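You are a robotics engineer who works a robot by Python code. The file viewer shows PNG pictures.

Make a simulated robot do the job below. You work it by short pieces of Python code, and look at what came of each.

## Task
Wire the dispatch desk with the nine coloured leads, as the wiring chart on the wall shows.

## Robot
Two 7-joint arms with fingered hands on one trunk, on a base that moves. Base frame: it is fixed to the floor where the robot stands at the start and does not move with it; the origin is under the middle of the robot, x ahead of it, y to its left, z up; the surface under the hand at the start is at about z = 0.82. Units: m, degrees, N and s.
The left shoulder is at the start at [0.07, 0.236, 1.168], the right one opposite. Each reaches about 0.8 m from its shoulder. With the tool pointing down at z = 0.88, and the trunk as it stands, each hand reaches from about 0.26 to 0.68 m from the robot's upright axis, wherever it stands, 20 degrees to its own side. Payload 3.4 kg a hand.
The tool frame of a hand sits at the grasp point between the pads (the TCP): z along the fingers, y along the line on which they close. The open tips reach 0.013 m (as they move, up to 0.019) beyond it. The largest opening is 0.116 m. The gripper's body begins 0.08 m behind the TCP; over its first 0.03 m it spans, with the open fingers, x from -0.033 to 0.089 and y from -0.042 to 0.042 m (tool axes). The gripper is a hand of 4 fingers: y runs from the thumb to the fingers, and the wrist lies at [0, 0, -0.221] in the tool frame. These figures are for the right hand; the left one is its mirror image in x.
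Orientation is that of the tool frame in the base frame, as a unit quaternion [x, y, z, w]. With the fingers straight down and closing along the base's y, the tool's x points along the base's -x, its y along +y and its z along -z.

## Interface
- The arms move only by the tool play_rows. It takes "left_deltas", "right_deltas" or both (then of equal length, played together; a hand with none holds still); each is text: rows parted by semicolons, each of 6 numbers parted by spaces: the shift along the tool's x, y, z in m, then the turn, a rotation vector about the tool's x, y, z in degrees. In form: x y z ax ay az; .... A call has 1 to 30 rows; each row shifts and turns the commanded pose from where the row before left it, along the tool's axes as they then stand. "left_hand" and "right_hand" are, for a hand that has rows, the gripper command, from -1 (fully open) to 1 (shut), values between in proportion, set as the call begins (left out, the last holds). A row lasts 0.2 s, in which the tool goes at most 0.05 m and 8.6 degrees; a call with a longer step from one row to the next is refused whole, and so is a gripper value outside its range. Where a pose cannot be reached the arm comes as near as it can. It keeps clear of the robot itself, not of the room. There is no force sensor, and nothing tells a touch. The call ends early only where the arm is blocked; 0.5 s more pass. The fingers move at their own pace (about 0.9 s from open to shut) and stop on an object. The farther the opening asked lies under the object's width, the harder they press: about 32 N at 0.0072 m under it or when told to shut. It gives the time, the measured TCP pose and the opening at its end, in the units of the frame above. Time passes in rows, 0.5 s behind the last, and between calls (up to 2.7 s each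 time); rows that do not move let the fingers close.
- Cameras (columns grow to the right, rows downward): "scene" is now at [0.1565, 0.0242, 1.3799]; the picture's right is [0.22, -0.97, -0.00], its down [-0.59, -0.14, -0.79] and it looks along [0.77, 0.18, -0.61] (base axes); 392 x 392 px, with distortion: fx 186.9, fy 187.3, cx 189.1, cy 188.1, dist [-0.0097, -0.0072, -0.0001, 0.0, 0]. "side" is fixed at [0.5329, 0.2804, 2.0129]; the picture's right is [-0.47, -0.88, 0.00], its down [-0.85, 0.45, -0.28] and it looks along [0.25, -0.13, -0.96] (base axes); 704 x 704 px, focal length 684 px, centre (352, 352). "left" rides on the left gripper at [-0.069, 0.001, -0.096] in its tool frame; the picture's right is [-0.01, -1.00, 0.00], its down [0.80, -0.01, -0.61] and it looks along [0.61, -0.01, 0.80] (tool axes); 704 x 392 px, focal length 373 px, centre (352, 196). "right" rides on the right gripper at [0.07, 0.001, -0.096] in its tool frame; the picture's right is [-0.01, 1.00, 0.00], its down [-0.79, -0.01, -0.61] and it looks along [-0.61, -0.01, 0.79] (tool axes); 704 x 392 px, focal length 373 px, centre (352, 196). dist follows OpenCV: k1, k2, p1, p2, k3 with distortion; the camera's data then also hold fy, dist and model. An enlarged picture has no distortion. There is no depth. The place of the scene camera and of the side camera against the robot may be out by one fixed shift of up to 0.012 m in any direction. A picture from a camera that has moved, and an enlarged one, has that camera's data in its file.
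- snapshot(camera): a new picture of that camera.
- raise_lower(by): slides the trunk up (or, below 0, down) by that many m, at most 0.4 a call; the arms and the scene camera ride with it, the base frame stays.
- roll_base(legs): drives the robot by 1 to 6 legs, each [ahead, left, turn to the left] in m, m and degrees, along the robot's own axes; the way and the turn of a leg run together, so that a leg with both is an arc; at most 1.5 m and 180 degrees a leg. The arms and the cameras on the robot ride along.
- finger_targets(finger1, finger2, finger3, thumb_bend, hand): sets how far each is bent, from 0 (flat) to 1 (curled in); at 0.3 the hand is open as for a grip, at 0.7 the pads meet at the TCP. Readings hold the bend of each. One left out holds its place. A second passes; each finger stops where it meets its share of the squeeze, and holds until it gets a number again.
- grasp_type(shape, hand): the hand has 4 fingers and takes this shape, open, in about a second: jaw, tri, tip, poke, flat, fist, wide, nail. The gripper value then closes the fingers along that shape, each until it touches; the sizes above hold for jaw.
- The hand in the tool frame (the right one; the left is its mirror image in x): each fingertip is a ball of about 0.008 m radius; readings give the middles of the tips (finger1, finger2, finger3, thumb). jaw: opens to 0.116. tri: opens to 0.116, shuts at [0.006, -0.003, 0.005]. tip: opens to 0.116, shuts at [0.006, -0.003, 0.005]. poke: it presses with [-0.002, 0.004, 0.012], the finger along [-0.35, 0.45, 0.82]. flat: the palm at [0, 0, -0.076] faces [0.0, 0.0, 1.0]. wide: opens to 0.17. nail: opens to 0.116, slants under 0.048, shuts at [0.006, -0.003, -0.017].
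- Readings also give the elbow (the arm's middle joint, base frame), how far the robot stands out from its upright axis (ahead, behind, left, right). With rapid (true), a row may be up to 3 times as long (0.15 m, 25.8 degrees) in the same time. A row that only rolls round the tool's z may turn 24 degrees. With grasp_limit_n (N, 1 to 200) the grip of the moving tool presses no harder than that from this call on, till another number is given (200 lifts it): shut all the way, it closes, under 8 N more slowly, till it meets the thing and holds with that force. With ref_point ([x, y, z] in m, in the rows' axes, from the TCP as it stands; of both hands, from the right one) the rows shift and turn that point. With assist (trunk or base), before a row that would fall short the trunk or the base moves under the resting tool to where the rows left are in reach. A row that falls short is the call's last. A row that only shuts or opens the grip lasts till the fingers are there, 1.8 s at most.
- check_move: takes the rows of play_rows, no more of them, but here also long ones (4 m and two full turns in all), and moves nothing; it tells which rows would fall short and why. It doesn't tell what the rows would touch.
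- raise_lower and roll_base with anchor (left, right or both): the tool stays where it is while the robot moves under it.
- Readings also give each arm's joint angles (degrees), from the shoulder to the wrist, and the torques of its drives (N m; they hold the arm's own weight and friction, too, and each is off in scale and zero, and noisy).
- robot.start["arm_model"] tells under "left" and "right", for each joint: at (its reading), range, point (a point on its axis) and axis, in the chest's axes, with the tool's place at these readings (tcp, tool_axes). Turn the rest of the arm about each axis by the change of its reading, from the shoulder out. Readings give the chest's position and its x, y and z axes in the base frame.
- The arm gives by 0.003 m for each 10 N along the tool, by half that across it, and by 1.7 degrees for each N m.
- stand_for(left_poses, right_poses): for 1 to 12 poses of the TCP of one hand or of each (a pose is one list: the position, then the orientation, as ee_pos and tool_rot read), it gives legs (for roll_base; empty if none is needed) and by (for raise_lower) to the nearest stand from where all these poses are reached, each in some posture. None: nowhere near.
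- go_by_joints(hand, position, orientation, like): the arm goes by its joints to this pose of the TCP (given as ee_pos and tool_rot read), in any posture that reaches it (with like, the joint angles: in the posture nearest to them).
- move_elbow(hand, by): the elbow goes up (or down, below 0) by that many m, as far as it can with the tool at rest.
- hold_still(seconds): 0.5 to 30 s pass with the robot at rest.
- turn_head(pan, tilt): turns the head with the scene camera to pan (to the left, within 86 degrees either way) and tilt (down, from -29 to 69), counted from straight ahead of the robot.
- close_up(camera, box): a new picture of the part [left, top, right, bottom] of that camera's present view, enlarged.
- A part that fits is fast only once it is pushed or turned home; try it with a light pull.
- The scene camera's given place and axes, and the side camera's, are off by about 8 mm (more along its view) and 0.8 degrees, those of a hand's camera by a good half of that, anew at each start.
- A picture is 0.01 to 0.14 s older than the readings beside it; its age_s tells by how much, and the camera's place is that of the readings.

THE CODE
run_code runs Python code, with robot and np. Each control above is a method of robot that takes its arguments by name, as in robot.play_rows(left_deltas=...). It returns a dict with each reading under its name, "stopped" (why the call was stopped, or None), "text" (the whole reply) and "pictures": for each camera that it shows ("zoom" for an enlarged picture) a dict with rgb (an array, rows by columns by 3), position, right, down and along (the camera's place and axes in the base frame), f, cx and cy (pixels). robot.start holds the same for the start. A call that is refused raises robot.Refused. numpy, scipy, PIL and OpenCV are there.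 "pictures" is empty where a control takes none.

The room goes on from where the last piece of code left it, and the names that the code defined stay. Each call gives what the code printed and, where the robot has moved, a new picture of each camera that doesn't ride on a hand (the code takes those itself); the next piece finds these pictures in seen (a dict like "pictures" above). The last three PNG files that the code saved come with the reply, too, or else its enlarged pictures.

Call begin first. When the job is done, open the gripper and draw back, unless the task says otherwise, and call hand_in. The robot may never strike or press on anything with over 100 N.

Request:
begin()

```text
The code runs in /workdir/runs/start0.
clock: 0.0
left_ee_pos: [0.487, 0.275, 1.1266]
left_tool_rot: [0.0, 1.0, -0.001, -0.001]
left_gripper_width: 0.1156
left_shape: jaw
left_bend: [0.3, 0.3, 0.3, 0.3]
left_fingertips: [[-0.0192, 0.0656, 0.0049], [0.0192, 0.0653, 0.0054], [0.0189, -0.0663, 0.0045], [-0.0191, -0.0661, 0.0049]]
left_joint angles: [101.9, 50.8, -73.9, 88.8, -82.4, 115.3, -49.2]
left_joint torques: [11.6, -1.11, 6.14, -0.23, -0.11, -0.06, 0.04]
left_elbow: [0.2591, 0.4324, 1.2163]
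right_ee_pos: [0.5537, -0.1352, 1.1382]
right_tool_rot: [0.001, 1.0, 0.0, 0.001]
right_gripper_width: 0.1158
right_shape: jaw
right_bend: [0.3, 0.3, 0.3, 0.3]
right_fingertips: [[0.0196, 0.0661, 0.0052], [-0.0198, 0.0659, 0.005], [-0.0187, -0.0662, 0.0051], [0.019, -0.0661, 0.0048]]
right_joint angles: [101.7, 19.6, -70.9, 61.2, -91.3, 115.3, 133.2]
right_joint torques: [14.43, 2.47, 5.56, 1.37, -0.21, 0.23, 0.2]
right_elbow: [0.3258, -0.3012, 1.2331]
trunk travel left (down, up): [-0.675, 0.265]
robot x, y, heading: [-0.0016, 0.0016, 0.1]
stands out: [0.604, 0.263, 0.502, 0.376]
chest position: [0.0044, 0.0018, 1.1691]
chest axes: [[1.0, 0.0, -0.0033], [0.0, 1.0, -0.0006], [0.0033, 0.0006, 1.0]]
head pan, tilt: [12.9, 37.4]
at 0 s; pictures: scene, side
```

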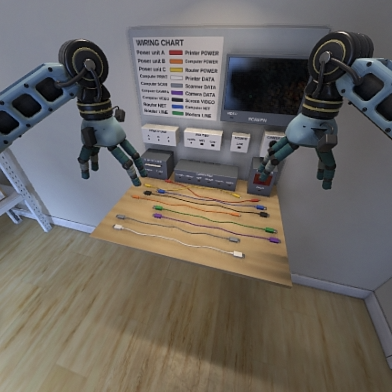

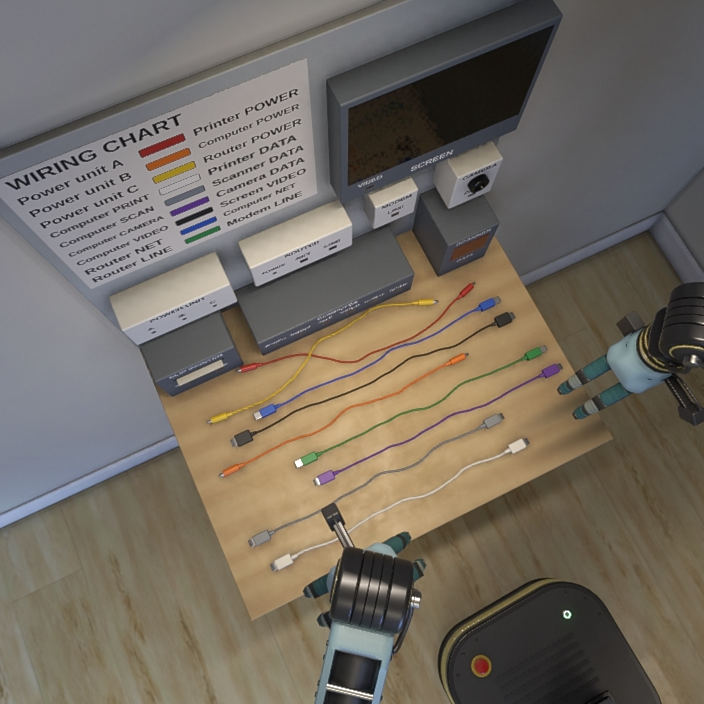

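```python
import numpy as np, cv2, json
from PIL import Image
print({k:(v if k not in('pictures','text') else '...') for k,v in robot.start.items()})
def save(p,name):
    Image.fromarray(p['rgb']).save(name)
r=robot.close_up(camera='side',box=[0,40,340,330]); save(r['pictures']['zoom'],'a.png')
r=robot.close_up(camera='scene',box=[130,110,290,210]); save(r['pictures']['zoom'],'b.png')
r=robot.close_up(camera='side',box=[170,260,590,600]); save(r['pictures']['zoom'],'c.png')
print(r['text'])
print({k:v for k,v in r['pictures']['zoom'].items() if k!='rgb'}, r['pictures']['zoom']['rgb'].shape)
```

```text
{'stopped': None, 'text': '...', 'clock': 0.0, 'left_ee_pos': [0.487, 0.275, 1.1266], 'left_tool_rot': [0.0, 1.0, -0.001, -0.001], 'left_gripper_width': 0.1156, 'left_shape': 'jaw', 'left_bend': [0.3, 0.3, 0.3, 0.3], 'left_fingertips': [[-0.0192, 0.0656, 0.0049], [0.0192, 0.0653, 0.0054], [0.0189, -0.0663, 0.0045], [-0.0191, -0.0661, 0.0049]], 'left_joint angles': [101.9, 50.8, -73.9, 88.8, -82.4, 115.3, -49.2], 'left_joint torques': [11.6, -1.11, 6.14, -0.23, -0.11, -0.06, 0.04], 'left_elbow': [0.2591, 0.4324, 1.2163], 'right_ee_pos': [0.5537, -0.1352, 1.1382], 'right_tool_rot': [0.001, 1.0, 0.0, 0.001], 'right_gripper_width': 0.1158, 'right_shape': 'jaw', 'right_bend': [0.3, 0.3, 0.3, 0.3], 'right_fingertips': [[0.0196, 0.0661, 0.0052], [-0.0198, 0.0659, 0.005], [-0.0187, -0.0662, 0.0051], [0.019, -0.0661, 0.0048]], 'right_joint angles': [101.7, 19.6, -70.9, 61.2, -91.3, 115.3, 133.2], 'right_joint torques': [14.43, 2.47, 5.56, 1.37, -0.21, 0.23, 0.2], 'right_elbow': [0.3258, -0.3012, 1.2331], 'trunk travel left (down, up)': [-0.675, 0.265], 'robot x, y, heading': [-0.0016, 0.0016, 0.1], 'stands out': [0.604, 0.263, 0.502, 0.376], 'chest position': [0.0044, 0.0018, 1.1691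], 'chest axes': [[1.0, 0.0, -0.0033], [0.0, 1.0, -0.0006], [0.0033, 0.0006, 1.0]], 'head pan, tilt': [12.9, 37.4], 'pictures': '...', 'arm_model': {'left': {'at': [101.91, 50.85, -73.87, 88.81, -82.36, 115.26, -49.23], 'range': [[-66.0, 170.0], [-23.0, 147.0], [-147.0, 147.0], [2.0, 144.0], [-164.0, 164.0], [-115.0, 115.0], [-172.0, 172.0]], 'point': [[0.0662, 0.1685, 0.0004], [0.0662, 0.2354, 0.0005], [0.1168, 0.299, 0.0114], [0.2542, 0.43, 0.049], [0.3378, 0.3953, 0.0944], [0.4788, 0.2734, 0.1831], [0.4791, 0.2734, 0.1281]], 'axis': [[0.0, -1.0, -0.0006], [-0.2096, -0.0006, 0.9778], [-0.6174, -0.7754, -0.1328], [0.412, -0.1749, -0.8942], [-0.6828, 0.5906, -0.4301], [0.6527, 0.7576, 0.004], [-0.0055, -0.0005, 1.0]], 'slides': [False, False, False, False, False, False, False], 'tcp': [0.48, 0.2735, -0.0383], 'tool_axes': [[-1.0, -0.0003, -0.0055], [-0.0003, 1.0, 0.0005], [0.0055, 0.0005, -1.0]]}, 'right': {'at': [101.73, 19.62, -70.89, 61.19, -91.29, 115.28, 133.2], 'range': [[-66.0, 170.0], [-23.0, 147.0], [-147.0, 147.0], [2.0, 144.0], [-164.0, 164.0], [-115.0, 115.0], [-172.0, 172.0]], 'point': [[0.0662, -0.1699, 0.0002], [0.0662, -0.2368, 0.0002], [0.1418, -0.2644, 0.0161], [0.3252, -0.3032, 0.0644], [0.4088, -0.2639, 0.1059], [0.5444, -0.1364, 0.1951], [0.5447, -0.1364, 0.1401]], 'axis': [[0.0, -1.0, -0.0006], [0.2065, 0.0006, -0.9785], [0.9216, -0.336, 0.1943], [-0.3027, -0.3089, 0.9016], [0.6569, 0.6178, 0.4322], [-0.6836, 0.7299, -0.0043], [0.0071, 0.0007, -1.0]], 'slides': [False, False, False, False, False, False, False], 'tcp': [0.5459, -0.1363, -0.0263], 'tool_axes': [[-1.0, 0.0014, -0.0071], [0.0014, 1.0, 0.0007], [0.0071, 0.0007, -1.0]]}}}
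1.68 times; it has an f, cx and cy of its own
{'position': array([0.5329, 0.2804, 2.0129]), 'right': array([-0.4713, -0.882 ,  0.    ]), 'down': array([-0.8463,  0.4522, -0.2816]), 'along': array([ 0.2484, -0.1327, -0.9595]), 'f': 1145.9, 'cx': 305.1, 'cy': 221.3, 'age_s': 0.083} (704, 704, 3)
at 0 s; pictures: a.png, b.png, c.png
```

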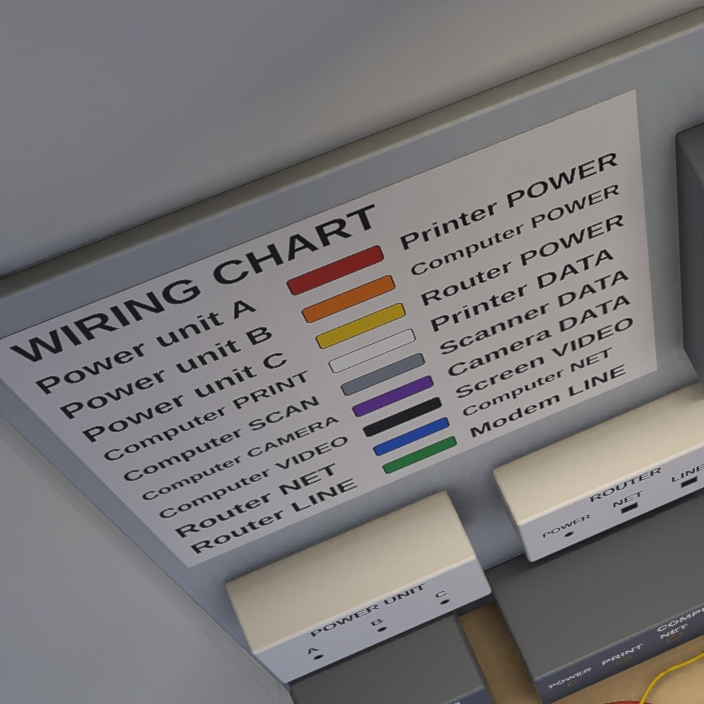

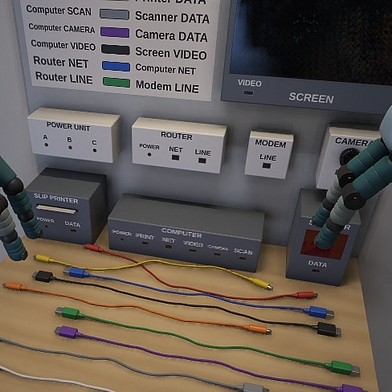

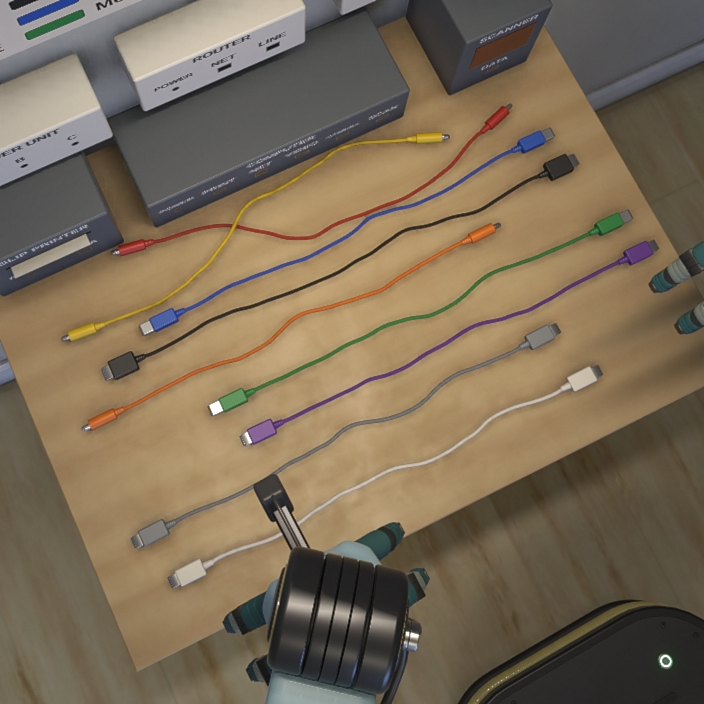

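```python
from scipy.spatial.transform import Rotation as Rot
def ray(p,u,v):
    d=p['along']+p['right']*(u-p['cx'])/p['f']+p['down']*(v-p['cy'])/p.get('fy',p['f'])
    return np.array(p['position']),d/np.linalg.norm(d)
def onz(p,u,v,z):
    o,d=ray(p,u,v); return o+d*(z-o[2])/d[2]
def proj(p,X):
    d=np.array(X)-p['position']; z=d@p['along']
    return np.array([p['cx']+p['f']*(d@p['right'])/z,p['cy']+p.get('fy',p['f'])*(d@p['down'])/z])
def tri(rays):
    A=np.zeros((3,3));b=np.zeros(3)
    for o,d in rays:
        M=np.eye(3)-np.outer(d,d);A+=M;b+=M@o
    X=np.linalg.solve(A,b)
    return X,[float(np.linalg.norm((np.eye(3)-np.outer(d,d))@(X-o))) for o,d in rays]
np.set_printoptions(precision=4,suppress=True)
S=robot.start['pictures']['side']; C=robot.start['pictures']['scene']
print({k:v for k,v in C.items() if k!='rgb'})
for uv in [(253,620),(612,438),(497,237),(147,378),(263,354),(413,277),(166,396)]:
    print(uv,onz(S,*uv,0.82))
for a,b in [((253,620),(90,237)),((612,438),(292,287))]:
    print(tri([ray(S,*a),ray(C,*b)]))
r=robot.close_up(camera='side',box=[190,350,350,510]); save(r['pictures']['zoom'],'a.png')
r=robot.close_up(camera='side',box=[410,260,570,420]); save(r['pictures']['zoom'],'b.png')
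r=robot.close_up(camera='scene',box=[140,110,220,190]); save(r['pictures']['zoom'],'c.png')
```

```text
{'position': array([0.1565, 0.0242, 1.3799]), 'right': array([ 0.2227, -0.9749, -0.0001]), 'down': array([-0.5941, -0.1356, -0.7929]), 'along': array([ 0.773 ,  0.1766, -0.6094]), 'f': 186.9, 'cx': 189.1, 'cy': 188.1, 'fy': 187.3, 'dist': array([-0.0097, -0.0072, -0.0001,  0.    ,  0.    ]), 'model': 'radial', 'age_s': 0.044}
(253, 620) [0.5161 0.4725 0.82  ]
(612, 438) [ 0.4882 -0.2127  0.82  ]
(497, 237) [ 0.9132 -0.2373  0.82  ]
(147, 378) [0.9725 0.4635 0.82  ]
(263, 354) [0.9146 0.2598 0.82  ]
(413, 277) [ 0.9172 -0.0549  0.82  ]
(166, 396) [0.926  0.4468 0.82  ]
(array([0.5109, 0.4794, 0.8084]), [0.007043727254092231, 0.007043727254092436])
(array([ 0.4873, -0.2219,  0.7957]), [0.000729376458788698, 0.0007293764587887382])
at 0 s; pictures: a.png, b.png, c.png
```

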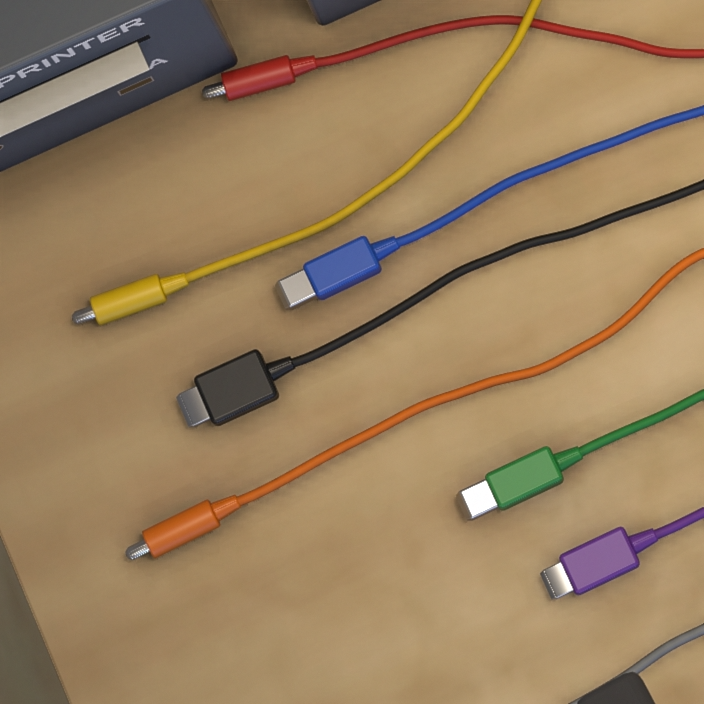

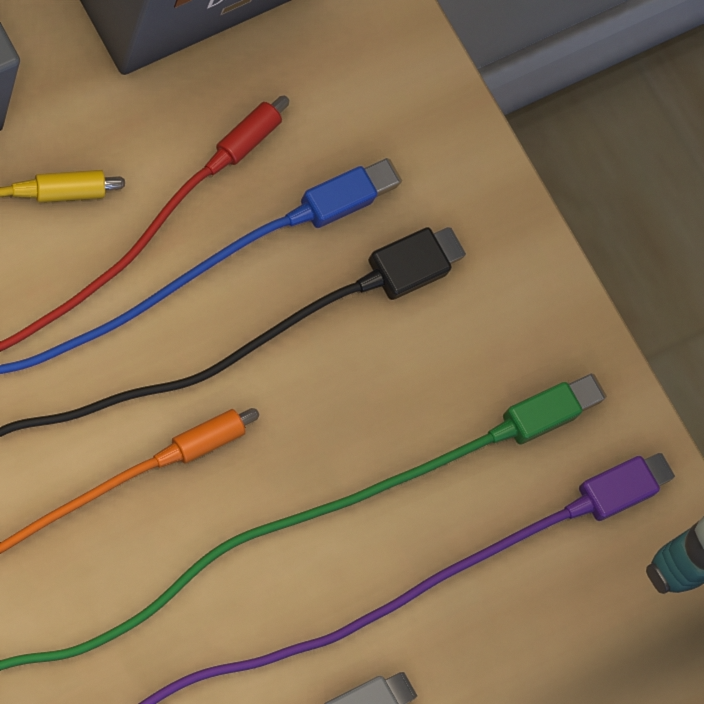

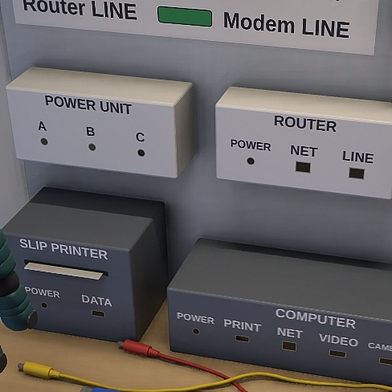

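```python
import time
def mosaic(ims,name,cols=2,size=None):
    ims=[i['rgb'] if isinstance(i,dict) else i for i in ims]
    if size: ims=[cv2.resize(i,(size,int(i.shape[0]*size/i.shape[1])),interpolation=cv2.INTER_AREA) for i in ims]
    h=max(i.shape[0] for i in ims);w=max(i.shape[1] for i in ims)
    rows=(len(ims)+cols-1)//cols
    M=np.zeros((rows*h,cols*w,3),np.uint8)
    for k,i in enumerate(ims):
        M[k//cols*h:k//cols*h+i.shape[0],k%cols*w:k%cols*w+i.shape[1]]=i
    Image.fromarray(M).save(name)
def snap(c): return robot.snapshot(camera=c)['pictures'][c]
def zoom(c,box): return robot.close_up(camera=c,box=[float(b) for b in box])['pictures']['zoom']
r=robot.grasp_type(shape='tip',hand='right')
r=robot.grasp_type(shape='nail',hand='left')
print(r['text'])
r=robot.play_rows(right_deltas='0 0 0 0 0 0',right_hand=0.7,left_deltas='0 0 0 0 0 0',left_hand=0.7)
print(r['text']); print(r['pictures'].keys())
mosaic([snap('left'),snap('right')],'a.png',cols=1)
mosaic([zoom('scene',[60,90,170,200]),zoom('scene',[245,95,355,205])],'b.png')
```

```text
clock: 1.8
left_ee_pos: [0.487, 0.275, 1.1261]
left_tool_rot: [0.0, 1.0, -0.002, -0.001]
left_gripper_width: 0.1156
left_shape: nail
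left_bend: [0.3, 0.3, 0.3, 0.3]
left_fingertips: [[-0.0192, 0.0656, 0.0049], [0.0192, 0.0653, 0.0054], [0.0189, -0.0663, 0.0045], [-0.0191, -0.0661, 0.0049]]
left_joint angles: [101.8, 50.9, -73.9, 88.8, -82.3, 115.2, -49.2]
left_joint torques: [11.65, -0.98, 6.09, -0.58, -0.1, -0.07, 0.05]
left_elbow: [0.2591, 0.4324, 1.2163]
right_ee_pos: [0.5541, -0.1354, 1.1383]
right_tool_rot: [0.001, 1.0, 0.0, 0.001]
right_gripper_width: 0.1158
right_shape: tip
right_bend: [0.3, 0.3, 0.3, 0.3]
right_fingertips: [[0.0196, 0.0661, 0.0052], [-0.0198, 0.0659, 0.005], [-0.0187, -0.0662, 0.0051], [0.019, -0.0661, 0.0048]]
right_joint angles: [101.8, 19.5, -70.9, 60.9, -91.3, 115.3, 133.0]
right_joint torques: [13.79, 2.17, 5.72, 1.28, -0.21, 0.14, 0.24]
right_elbow: [0.3258, -0.3012, 1.2331]
trunk travel left (down, up): [-0.675, 0.265]
robot x, y, heading: [-0.0016, 0.0016, 0.1]
stands out: [0.604, 0.263, 0.502, 0.376]
chest position: [0.0044, 0.0018, 1.1691]
chest axes: [[1.0, 0.0, -0.0033], [0.0, 1.0, -0.0006], [0.0033, 0.0006, 1.0]]
head pan, tilt: [12.9, 37.4]
clock: 4.9
left_ee_pos: [0.4855, 0.2729, 1.1263]
left_tool_rot: [0.0, 1.0, -0.002, -0.001]
left_gripper_width: 0.0166
left_shape: nail
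left_bend: [0.7, 0.7, 0.7, 0.48]
left_fingertips: [[-0.019, 0.0163, -0.018], [0.0188, 0.016, -0.0187], [0.0183, -0.0156, -0.0179], [-0.0191, -0.0174, -0.0169]]
left_joint angles: [102.0, 50.9, -73.8, 89.1, -82.1, 115.4, -48.9]
left_joint torques: [12.07, -0.43, 6.32, 0.03, -0.06, -0.02, 0.08]
left_elbow: [0.2591, 0.4324, 1.2163]
right_ee_pos: [0.5511, -0.1368, 1.1396]
right_tool_rot: [0.001, 1.0, 0.0, 0.001]
right_gripper_width: 0.0156
right_shape: tip
right_bend: [0.64, 0.64, 0.64, 0.65]
right_fingertips: [[0.0186, 0.0173, 0.0053], [-0.019, 0.0173, 0.0054], [-0.0183, -0.0172, 0.0047], [0.0193, -0.0164, 0.0046]]
right_joint angles: [101.7, 20.0, -70.8, 61.9, -91.1, 115.5, 133.5]
right_joint torques: [13.51, 2.5, 5.54, 1.64, -0.18, 0.27, 0.17]
right_elbow: [0.3301, -0.3023, 1.2345]
left joints allow a turn about the tool's z of: [120.0, -220.0]
right joints allow a turn about the tool's z of: [30.0, -300.0]
trunk travel left (down, up): [-0.675, 0.265]
robot x, y, heading: [-0.0016, 0.0016, 0.1]
stands out: [0.602, 0.263, 0.502, 0.379]
chest position: [0.0043, 0.0017, 1.1691]
chest axes: [[1.0, 0.0, -0.0032], [0.0, 1.0, -0.0005], [0.0032, 0.0005, 1.0]]
head pan, tilt: [12.9, 37.4]
dict_keys([])
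at 5 s; pictures: scene, side, a.png, b.png
```

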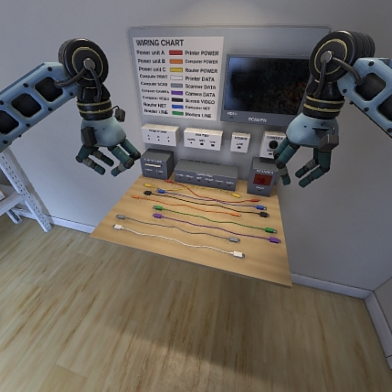

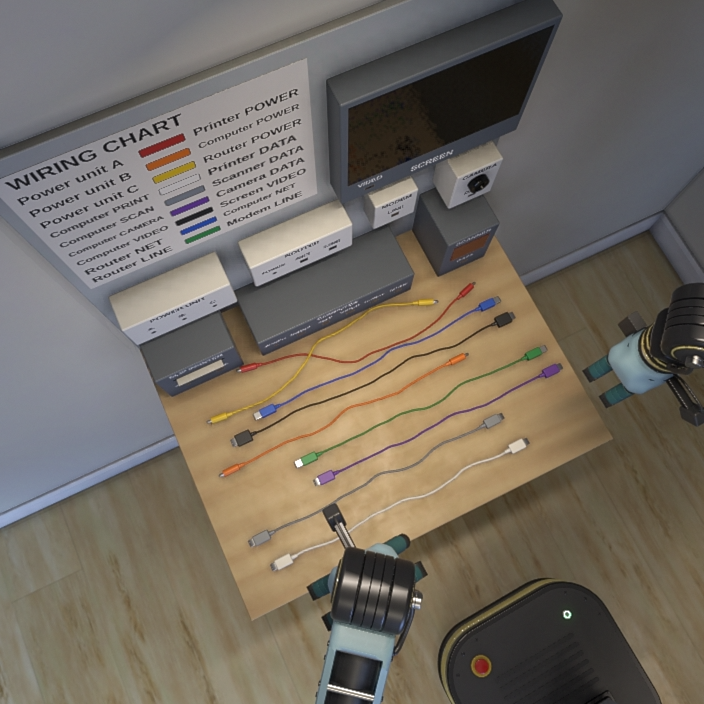

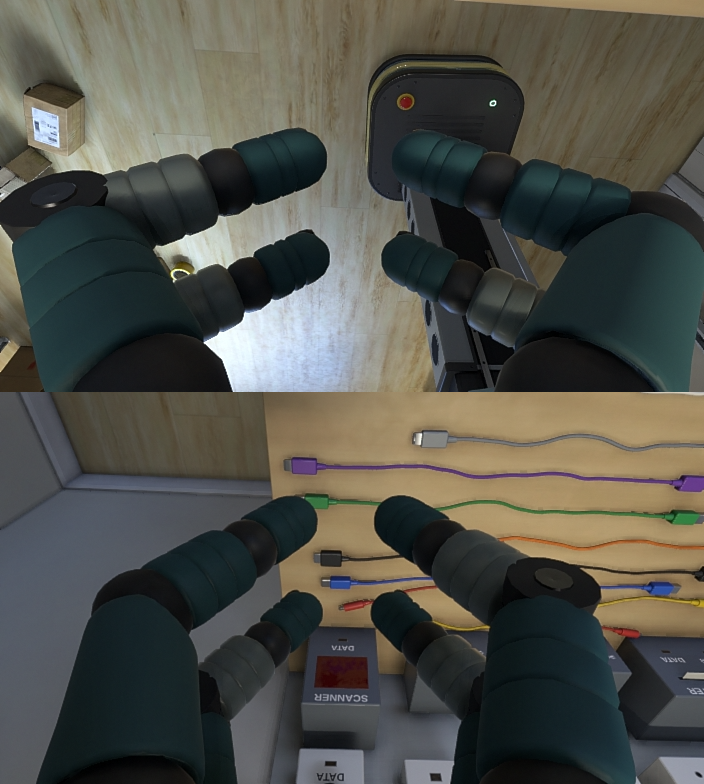

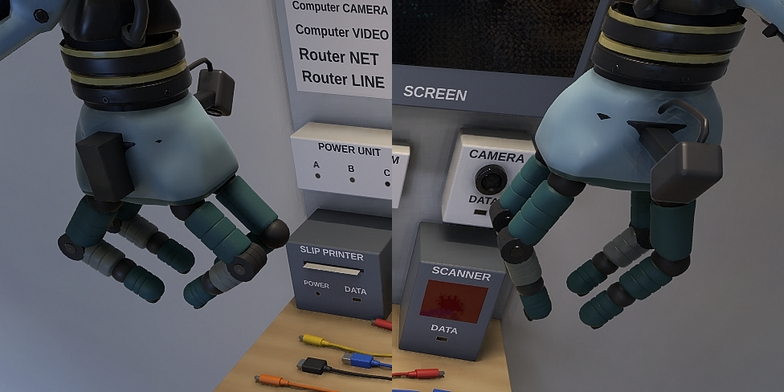

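```python
for b in [0.0,0.15,0.3,0.45,0.55,0.62,0.7,0.8,0.9,1.0]:
    r=robot.finger_targets(finger1=b,finger2=0.3,finger3=0.3,thumb_bend=b,hand='right')
    print(b,r['right_bend'],r['right_fingertips'],r['right_gripper_width'],r['stopped'])
mosaic([snap('right')],'a.png',cols=1)
mosaic([zoom('scene',[245,95,355,205])],'b.png',cols=1)
print(r['text'][-600:])
```

```text
0.0 [0.16, 0.33, 0.33, 0.08] [[0.0193, 0.0788, -0.0037], [-0.0196, 0.0615, 0.0055], [-0.0196, -0.0614, 0.0052], [0.019, -0.092, -0.0123]] 0.1561 None
0.15 [0.15, 0.3, 0.3, 0.15] [[0.0187, 0.0802, -0.0018], [-0.0189, 0.0655, 0.0048], [-0.018, -0.066, 0.0053], [0.0191, -0.0796, -0.0018]] 0.1439 None
0.3 [0.3, 0.3, 0.3, 0.3] [[0.019, 0.0657, 0.0044], [-0.0189, 0.0655, 0.0048], [-0.018, -0.066, 0.0053], [0.0189, -0.0663, 0.0038]] 0.1175 None
0.45 [0.43, 0.3, 0.3, 0.45] [[0.019, 0.0473, 0.0044], [-0.0189, 0.0655, 0.0048], [-0.018, -0.066, 0.0053], [0.019, -0.0449, 0.0052]] 0.0766 None
0.55 [0.55, 0.3, 0.3, 0.55] [[0.0193, 0.0299, 0.0047], [-0.0189, 0.0655, 0.0048], [-0.018, -0.066, 0.0053], [0.0194, -0.03, 0.005]] 0.0452 None
0.62 [0.62, 0.3, 0.3, 0.62] [[0.0192, 0.0204, 0.0054], [-0.0189, 0.0655, 0.0048], [-0.018, -0.066, 0.0053], [0.0194, -0.0194, 0.005]] 0.0246 None
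0.7 [0.7, 0.3, 0.3, 0.7] [[0.019, 0.0078, 0.0047], [-0.0189, 0.0655, 0.0048], [-0.018, -0.066, 0.0053], [0.0188, -0.0077, 0.0046]] 0.001 None
0.8 [0.71, 0.3, 0.3, 0.75] [[0.0188, 0.0079, 0.0037], [-0.0189, 0.0655, 0.0048], [-0.018, -0.066, 0.0053], [0.0187, -0.0037, 0.0017]] 0.0 None
0.9 [0.69, 0.3, 0.3, 0.79] [[0.0187, 0.0109, 0.0029], [-0.0189, 0.0655, 0.0048], [-0.018, -0.066, 0.0053], [0.0187, 0.0003, -0.0005]] 0.0 None
1.0 [0.62, 0.3, 0.3, 0.92] [[0.0187, 0.0188, 0.0048], [-0.0189, 0.0655, 0.0048], [-0.018, -0.066, 0.0053], [0.0184, 0.0139, -0.0114]] 0.002 None
 [0.62, 0.3, 0.3, 0.92]
right_fingertips: [[0.0187, 0.0188, 0.0048], [-0.0189, 0.0655, 0.0048], [-0.018, -0.066, 0.0053], [0.0184, 0.0139, -0.0114]]
right_joint angles: [101.7, 19.9, -70.8, 61.7, -91.1, 115.4, 133.4]
right_joint torques: [13.67, 2.53, 5.66, 1.49, -0.24, 0.18, 0.18]
right_elbow: [0.3301, -0.3023, 1.2345]
trunk travel left (down, up): [-0.675, 0.265]
robot x, y, heading: [-0.0016, 0.0016, 0.1]
stands out: [0.603, 0.263, 0.502, 0.378]
chest position: [0.0044, 0.0018, 1.1691]
chest axes: [[1.0, 0.0, -0.0033], [0.0, 1.0, -0.0006], [0.0033, 0.0006, 1.0]]
head pan, tilt: [12.9, 37.4]
at 16 s; pictures: scene, side, a.png, b.png
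```

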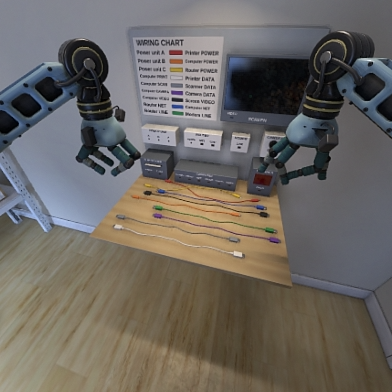

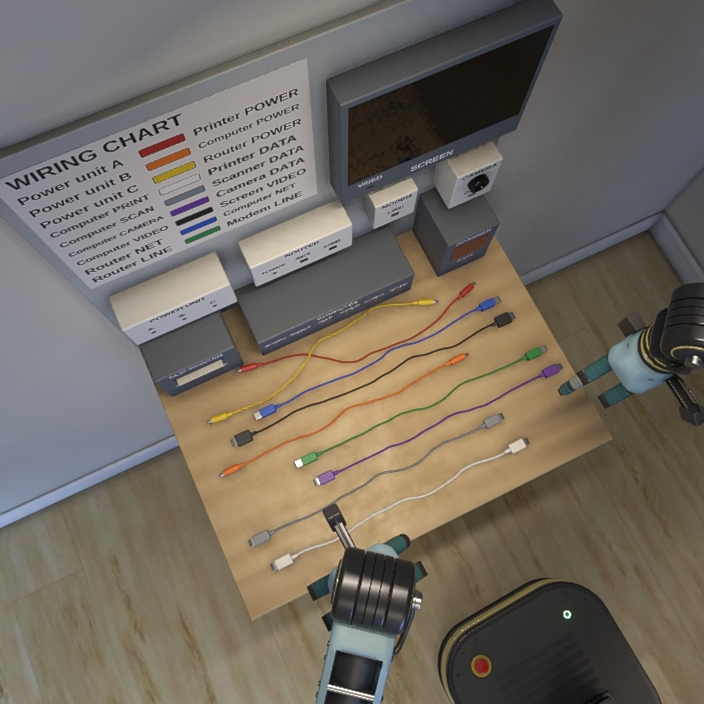

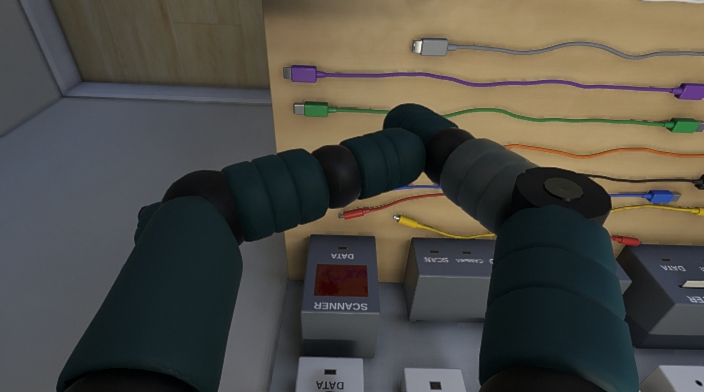

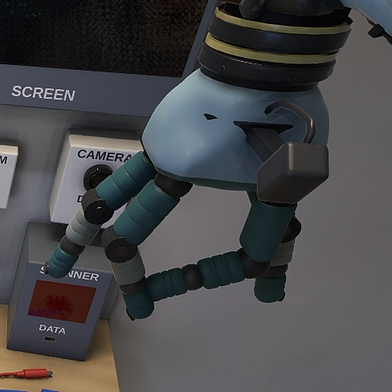

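```python
def fs(r,h): print(r[h+'_bend'],r[h+'_fingertips'],r[h+'_gripper_width'],r['stopped'],r['clock'])
r=robot.grasp_type(shape='nail',hand='right');fs(r,'right')
for g in [0.2,0.4,0.6,0.8]:
    r=robot.play_rows(right_deltas='0 0 0 0 0 0',right_hand=g);fs(r,'right')
r=robot.play_rows(right_deltas='0 0 0 0 0 0',right_hand=0.5);fs(r,'right')
r=robot.finger_targets(finger2=0.58,finger3=0.58,hand='right');fs(r,'right')
r=robot.finger_targets(finger2=0.62,finger3=0.62,hand='right');fs(r,'right')
a=snap('right'); b=zoom('scene',[245,95,355,205])
r=robot.finger_targets(finger1=0.3,hand='right');fs(r,'right')
r=robot.finger_targets(thumb_bend=1.0,hand='right');fs(r,'right')
r=robot.finger_targets(thumb_bend=1.0,hand='right');fs(r,'right')
r=robot.finger_targets(thumb_bend=0.3,hand='right');fs(r,'right')
r=robot.finger_targets(finger1=1.0,hand='right');fs(r,'right')
r=robot.finger_targets(finger1=1.0,hand='right');fs(r,'right')
mosaic([a,snap('right')],'a.png',cols=1)
mosaic([b,zoom('scene',[245,95,355,205])],'b.png',cols=2)
```

```text
[0.31, 0.3, 0.3, 0.3] [[0.0186, 0.0642, 0.0058], [-0.0189, 0.0655, 0.0048], [-0.018, -0.066, 0.0053], [0.0194, -0.0636, 0.0062]] 0.1157 None 16.7
[0.59, 0.59, 0.59, 0.48] [[0.0189, 0.0282, -0.0145], [-0.0193, 0.0284, -0.0137], [-0.0187, -0.0284, -0.0144], [0.0185, -0.0277, -0.0143]] 0.0461 None 18.6
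[0.62, 0.62, 0.62, 0.48] [[0.0182, 0.0243, -0.0175], [-0.019, 0.0247, -0.0165], [-0.0193, -0.0249, -0.0165], [0.0194, -0.0254, -0.0176]] 0.0341 None 19.6
[0.67, 0.67, 0.67, 0.48] [[0.0188, 0.0184, -0.0183], [-0.0191, 0.0188, -0.018], [-0.0184, -0.019, -0.018], [0.0186, -0.0195, -0.017]] 0.0231 None 20.5
[0.72, 0.72, 0.72, 0.48] [[0.0185, 0.0132, -0.0176], [-0.0188, 0.0123, -0.0182], [-0.0191, -0.0126, -0.0186], [0.0186, -0.0137, -0.0179]] 0.0121 None 21.3
[0.64, 0.64, 0.64, 0.48] [[0.0185, 0.0218, -0.0182], [-0.019, 0.0216, -0.0178], [-0.0197, -0.0222, -0.0179], [0.0188, -0.0229, -0.0178]] 0.0289 None 22.1
[0.64, 0.68, 0.68, 0.48] [[0.0185, 0.0218, -0.0182], [-0.0191, 0.0146, -0.0035], [-0.0189, -0.0144, -0.0035], [0.0188, -0.0229, -0.0178]] 0.0299 None 23.5
[0.64, 0.62, 0.62, 0.48] [[0.0185, 0.0218, -0.0182], [-0.0192, 0.02, 0.0056], [-0.0189, -0.0202, 0.0052], [0.0188, -0.0229, -0.0178]] 0.0299 None 24.5
[0.6, 0.62, 0.62, 0.48] [[0.0195, 0.0251, -0.0035], [-0.0192, 0.02, 0.0056], [-0.0189, -0.0202, 0.0052], [0.0188, -0.0229, -0.0178]] 0.0345 None 25.9
[0.4, 0.62, 0.62, 1.0] [[0.0186, 0.0512, 0.0063], [-0.0192, 0.02, 0.0056], [-0.0189, -0.0202, 0.0052], [0.019, 0.024, -0.0213]] 0.0239 None 27.4
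[0.29, 0.62, 0.62, 1.0] [[0.0187, 0.0668, 0.0052], [-0.0192, 0.02, 0.0056], [-0.0189, -0.0202, 0.0052], [0.0183, 0.0256, -0.0221]] 0.0346 None 28.3
[0.29, 0.62, 0.62, 0.3] [[0.0187, 0.0668, 0.0052], [-0.0192, 0.02, 0.0056], [-0.0189, -0.0202, 0.0052], [0.0185, -0.0653, 0.0048]] 0.1167 None 29.6
[0.7, 0.62, 0.62, 0.28] [[0.0183, 0.0054, 0.007], [-0.0192, 0.02, 0.0056], [-0.0189, -0.0202, 0.0052], [0.0184, -0.0659, 0.005]] 0.0571 None 31.0
[0.88, 0.62, 0.62, 0.28] [[0.0188, -0.0196, -0.0185], [-0.0192, 0.02, 0.0056], [-0.0189, -0.0202, 0.0052], [0.0184, -0.0659, 0.005]] 0.0374 None 32.5
at 32 s; pictures: scene, side, a.png, b.png
```

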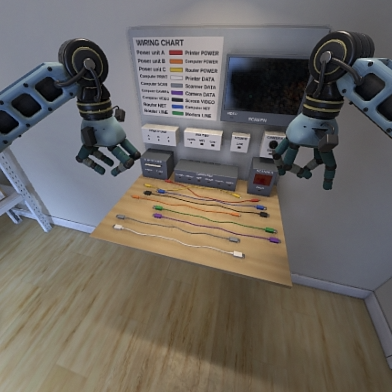

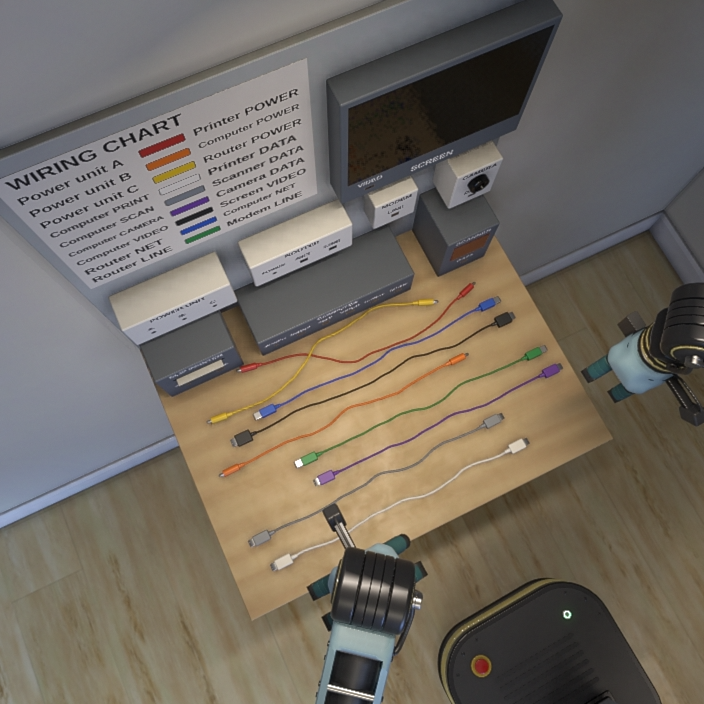

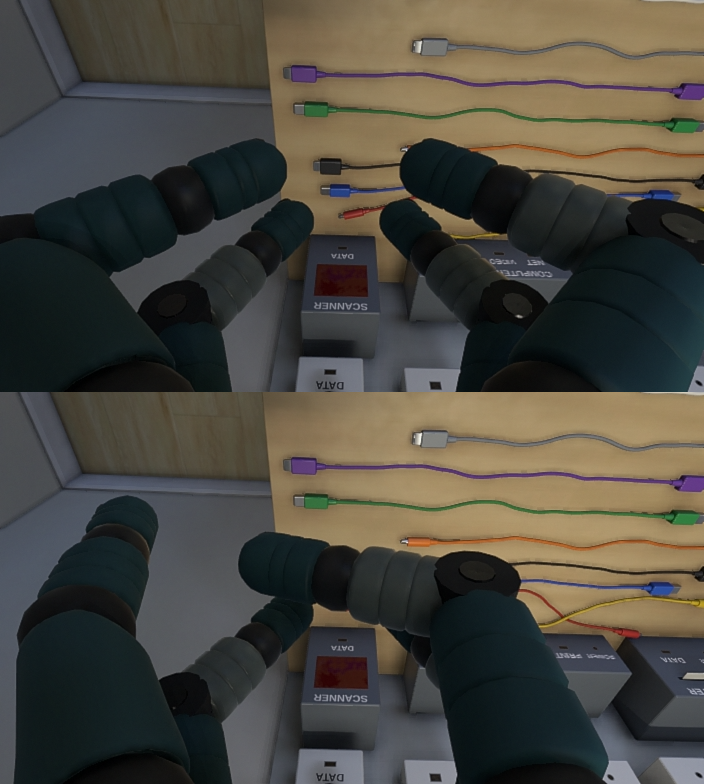

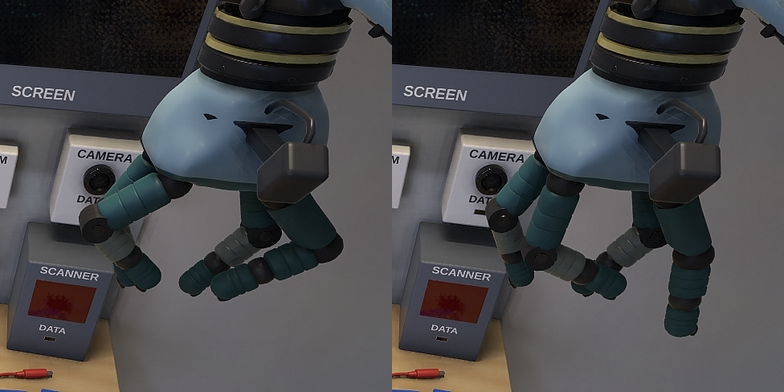

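```python
lib=r'''
import numpy as np, cv2, json, time
from PIL import Image, ImageDraw
from scipy.spatial.transform import Rotation as Rot
from scipy.optimize import least_squares
ST={}
def upd(r):
    ST.update({k:v for k,v in r.items() if k not in('pictures','text')}); ST['text']=r.get('text'); return r
def pose(h,r=None):
    r=r or ST
    return np.array(r[h+'_ee_pos'],float),Rot.from_quat(r[h+'_tool_rot']).as_matrix()
def fmt(rows): return '; '.join(' '.join('%.5f'%x for x in w) for w in rows)
def mkrows(p0,R0,p1,R1,dmax=0.04,amax=7.0,ref=None,nmin=1):
    ref=np.zeros(3) if ref is None else np.array(ref)
    rv=Rot.from_matrix(R0.T@R1).as_rotvec()
    a=p0+R0@ref;b=p1+R1@ref
    n=int(max(nmin,np.ceil((np.linalg.norm(b-a)+np.linalg.norm(rv)*np.linalg.norm(ref))/dmax),np.ceil(np.degrees(np.linalg.norm(rv))/amax)))
    rows=[];p,R=p0,R0
    for i in range(1,n+1):
        Rn=R0@Rot.from_rotvec(rv*i/n).as_matrix();pn=a+(b-a)*i/n-Rn@ref
        rows.append(list(R.T@(pn-p))+list(np.degrees(rv/n)));p,R=pn,Rn
    return rows
def play(h,rows,**k):
    for i in range(0,len(rows),30):
        r=upd(robot.play_rows(**{h+'_deltas':fmt(rows[i:i+30])},**k))
        if r['stopped']: print('STOPPED',r['stopped']); break
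    return r
def err(h,p1,R1):
    p,R=pose(h); return (p1-p),np.degrees(Rot.from_matrix(R1@R.T).as_rotvec())
def move(h,p1,R1=None,dmax=0.04,amax=7.0,ref=None,quiet=False,**k):
    p0,R0=pose(h); R1=R0 if R1 is None else R1; p1=np.array(p1,float)
    r=play(h,mkrows(p0,R0,p1,R1,dmax,amax,ref),**k)
    e=err(h,p1,R1)
    if not quiet or np.linalg.norm(e[0])>0.005: print(h,'err mm',(e[0]*1000).round(1),'deg',e[1].round(2),'q',ST[h+'_joint angles'])
    return r
AM=robot.start['arm_model']
def fk(h,q,allp=False):
    m=AM[h];R=np.eye(3);t=np.zeros(3);P=[];A=[]
    for i in range(7):
        a=np.array(m['axis'][i]);a=a/np.linalg.norm(a);p=np.array(m['point'][i])
        P.append(R@p+t);A.append(R@a)
        Ri=Rot.from_rotvec(a*np.radians(q[i]-m['at'][i])).as_matrix()
        t=t+R@(p-Ri@p);R=R@Ri
    T=np.array(m['tool_axes']).T
    U,_,V=np.linalg.svd(T);T=U@V
    if allp: return R@np.array(m['tcp'])+t,R@T,np.array(P),np.array(A)
    return R@np.array(m['tcp'])+t,R@T
def chest(r=None):
    r=r or ST
    return np.array(r['chest position']),np.array(r['chest axes']).T
'''
open('lib1.py','w').write(lib); exec(lib)
upd(r)
for h in('left','right'):
    c,Rc=chest();p,R=fk(h,ST[h+'_joint angles']);print(c+Rc@p,pose(h)[0],np.degrees(Rot.from_matrix(Rc@R@pose(h)[1].T).as_rotvec()))
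upd(robot.grasp_type(shape='nail',hand='right'))
r=move('right',[0.37,-0.30,1.02]);print(r['text'])
r=move('left',[0.35,0.32,1.02])
```

```text
[0.4829 0.2746 1.13  ] [0.4856 0.273  1.1262] [ 0.1616 -0.1583  0.1057]
[ 0.5488 -0.1349  1.1415] [ 0.5528 -0.1353  1.1388] [ 0.0353 -0.056   0.1192]
right err mm [1.8 1.7 2.3] deg [ 0.    0.11 -0.  ] q [103.0, 80.8, -89.2, 127.1, -80.2, 99.4, 137.2]
clock: 35.3
left_ee_pos: [0.486, 0.2742, 1.127]
left_tool_rot: [0.0, 1.0, -0.001, -0.001]
left_gripper_width: 0.0166
left_shape: nail
left_bend: [0.7, 0.7, 0.7, 0.48]
left_fingertips: [[-0.019, 0.0163, -0.018], [0.0188, 0.016, -0.0187], [0.0183, -0.0156, -0.0179], [-0.0191, -0.0174, -0.0169]]
left_joint angles: [101.9, 50.7, -73.8, 88.7, -82.3, 115.3, -49.1]
left_joint torques: [11.47, -0.91, 5.97, -0.01, -0.12, -0.06, 0.08]
left_elbow: [0.2583, 0.4313, 1.2158]
right_ee_pos: [0.3682, -0.3017, 1.0177]
right_tool_rot: [0.001, 1.0, 0.0, 0.002]
right_gripper_width: 0.1154
right_shape: nail
right_bend: [0.3, 0.3, 0.3, 0.23]
right_fingertips: [[0.0191, 0.0656, 0.0047], [-0.0185, 0.0664, 0.0038], [-0.0194, -0.0659, 0.0029], [0.0184, -0.0659, 0.005]]
right_joint angles: [103.0, 80.8, -89.2, 127.1, -80.2, 99.4, 137.2]
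right_joint torques: [6.83, 0.03, 6.1, -0.14, -0.2, 0.2, 0.18]
right_elbow: [0.1382, -0.501, 1.1839]
right joints allow a turn about the tool's z of: [30.0, -310.0]
trunk travel left (down, up): [-0.675, 0.265]
robot x, y, heading: [-0.0016, 0.0016, 0.1]
stands out: [0.582, 0.263, 0.501, 0.567]
chest position: [0.0041, -0.0003, 1.1685]
chest axes: [[1.0, 0.0001, -0.0024], [-0.0001, 1.0, 0.0002], [0.0024, -0.0002, 1.0]]
head pan, tilt: [12.9, 37.4]
left err mm [-0.2  0.1 -0.5] deg [ 0.11  0.   -0.  ] q [99.7, 85.8, -84.2, 128.8, -79.6, 101.5, -45.8]
at 38 s; pictures: scene, side
```

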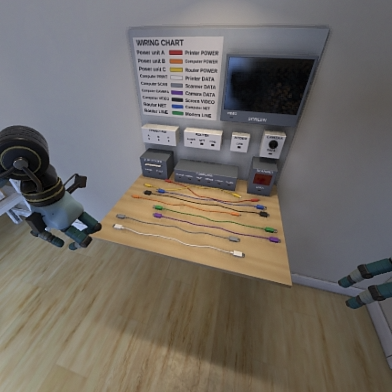

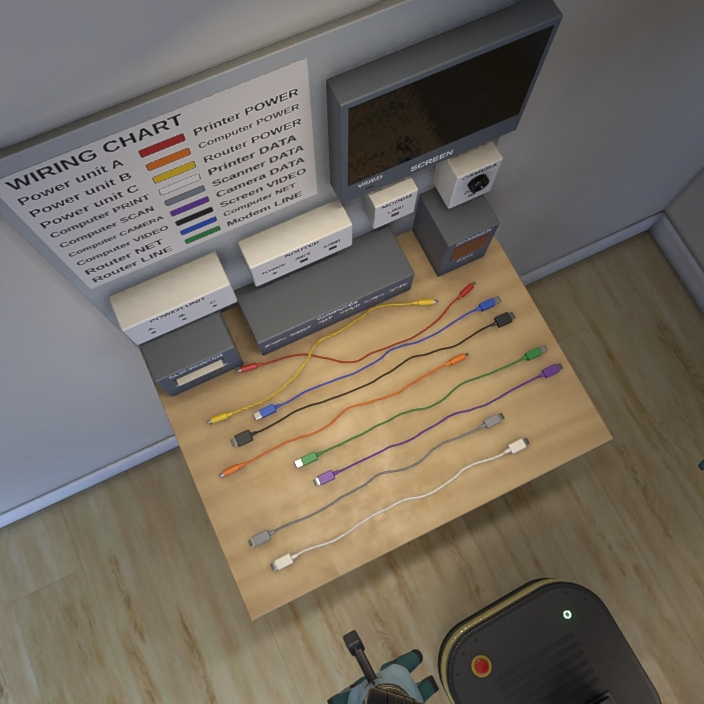

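```python
upd(robot.turn_head(pan=8,tilt=20))
Z0=[zoom('scene',[130,165,210,245]),zoom('scene',[190,165,270,245])]
upd(robot.raise_lower(by=-0.35))
upd(robot.turn_head(pan=8,tilt=8))
a=snap('right');s=snap('scene')
mosaic([a,s],'a.png',cols=2)
mosaic([zoom('scene',[115,145,195,225]),zoom('scene',[190,145,270,225])],'b.png')
print(ST['text'])
```

```text
clock: 44.9
left_ee_pos: [0.3515, 0.3199, 0.6709]
left_tool_rot: [0.0, 1.0, -0.001, -0.001]
left_gripper_width: 0.0166
left_shape: nail
left_bend: [0.7, 0.7, 0.7, 0.48]
left_fingertips: [[-0.019, 0.0163, -0.018], [0.0188, 0.016, -0.0187], [0.0183, -0.0156, -0.0179], [-0.0191, -0.0174, -0.0169]]
left_joint angles: [100.8, 85.8, -85.6, 128.9, -79.7, 101.2, -45.8]
left_joint torques: [6.04, -1.08, 5.73, -0.63, -0.05, -0.03, 0.05]
left_elbow: [0.118, 0.5051, 0.8296]
right_ee_pos: [0.3662, -0.302, 0.6691]
right_tool_rot: [0.001, 1.0, 0.0, 0.001]
right_gripper_width: 0.1154
right_shape: nail
right_bend: [0.3, 0.3, 0.3, 0.23]
right_fingertips: [[0.0191, 0.0656, 0.0047], [-0.0185, 0.0664, 0.0038], [-0.0194, -0.0659, 0.0029], [0.0184, -0.0659, 0.005]]
right_joint angles: [105.0, 80.5, -91.3, 126.7, -79.9, 99.3, 137.1]
right_joint torques: [6.65, 0.47, 6.1, 0.44, -0.19, 0.17, 0.25]
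right_elbow: [0.1426, -0.5, 0.8363]
trunk travel left (down, up): [-0.325, 0.615]
robot x, y, heading: [-0.0016, 0.0016, 0.1]
stands out: [0.447, 0.263, 0.572, 0.566]
chest position: [0.0012, 0.0005, 0.8187]
chest axes: [[1.0, 0.0, -0.0017], [0.0, 1.0, -0.0001], [0.0017, 0.0001, 1.0]]
head pan, tilt: [8.0, 7.9]
at 45 s; pictures: scene, side, a.png, b.png
```

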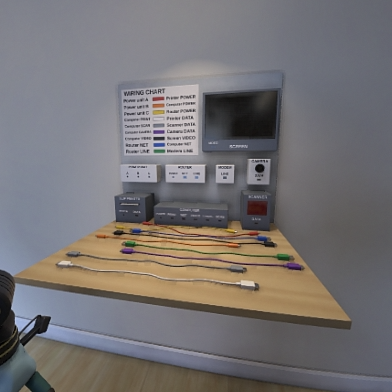

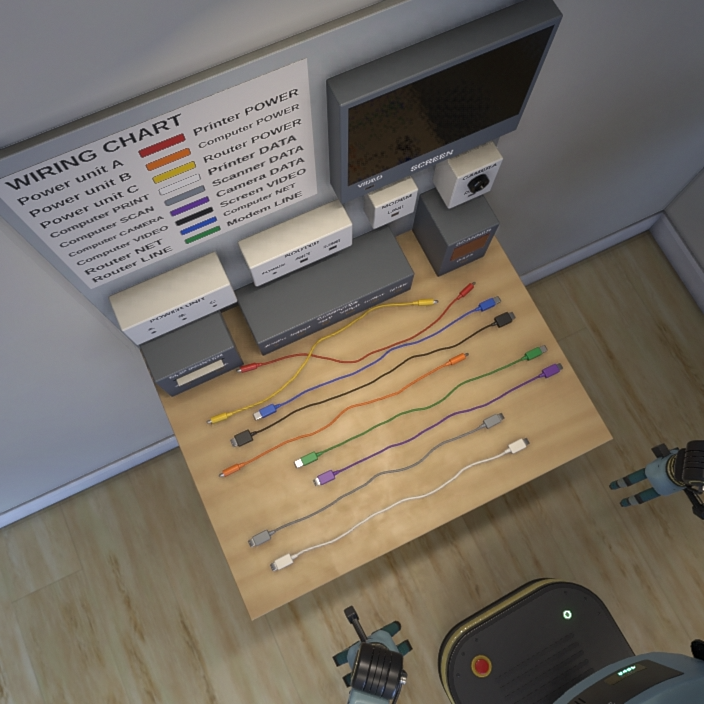

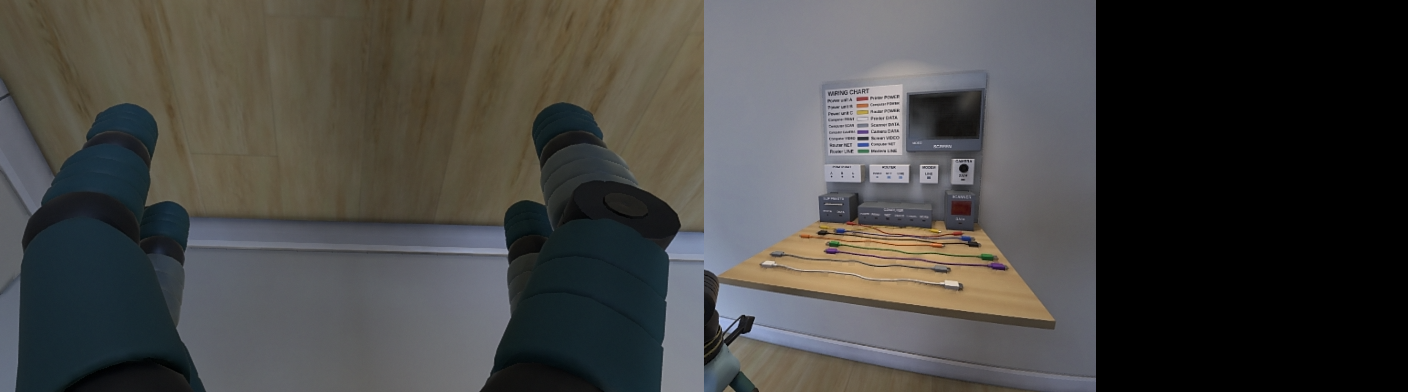

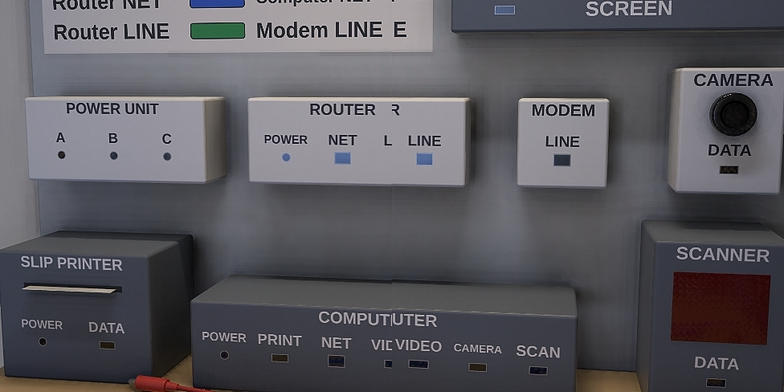

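```python
za=zoom('scene',[115,145,195,225]);zb=zoom('scene',[190,145,270,225])
low={'pA':(za,61,155),'pB':(za,113,155),'pC':(za,167,156),'rP':(za,286,157),'rN':(za,342,158),'rL':(zb,32,159),'mL':(zb,170,160),'cam':(zb,337,170),'scr':(zb,113,10),
'prP':(za,42,341),'prD':(za,107,345),'cP':(za,224,355),'cPr':(za,279,358),'cN':(za,336,361),'cV':(zb,26,364),'cC':(zb,86,367),'cS':(zb,146,370),'sc':(zb,324,383)}
sd={'pA':(153.5,331.5),'pB':(184,318),'pC':(214.5,305),'rP':(274.5,272.5),'rN':(304,260.5),'rL':(333,247),'mL':(395,213)}
for k in sd: print(k,tri([ray(*low[k]),ray(S,*sd[k])]))
upd(robot.raise_lower(by=0.4)); upd(robot.raise_lower(by=0.1))
upd(robot.turn_head(pan=8,tilt=30))
zs=[zoom('side',[140,280,290,430]),zoom('side',[260,230,410,380]),zoom('side',[350,140,500,290])]
for z,n in zip(zs,'abc'): save(z,n+'.png')
print(ST['left_ee_pos'],ST['right_ee_pos'])
```

```text
pA (array([0.9572, 0.4006, 1.0226]), [0.00668678626322443, 0.006686786263224207])
pB (array([0.9553, 0.3504, 1.0234]), [0.006194329456120425, 0.006194329456120447])
pC (array([0.9533, 0.2996, 1.0231]), [0.00533390150006463, 0.005333901500064679])
rP (array([0.9591, 0.1932, 1.0229]), [0.004084146439724667, 0.004084146439724683])
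rN (array([0.9559, 0.1429, 1.0228]), [0.0035539535395446645, 0.003553953539544655])
rL (array([0.9552, 0.092 , 1.0226]), [0.003514315824172737, 0.003514315824172789])
mL (array([ 0.9618, -0.025 ,  1.0223]), [0.002068971496263592, 0.0020689714962635114])
[0.3512, 0.3201, 1.1706] [0.3677, -0.3014, 1.168]
at 53 s; pictures: scene, side, a.png, b.png, c.png
```

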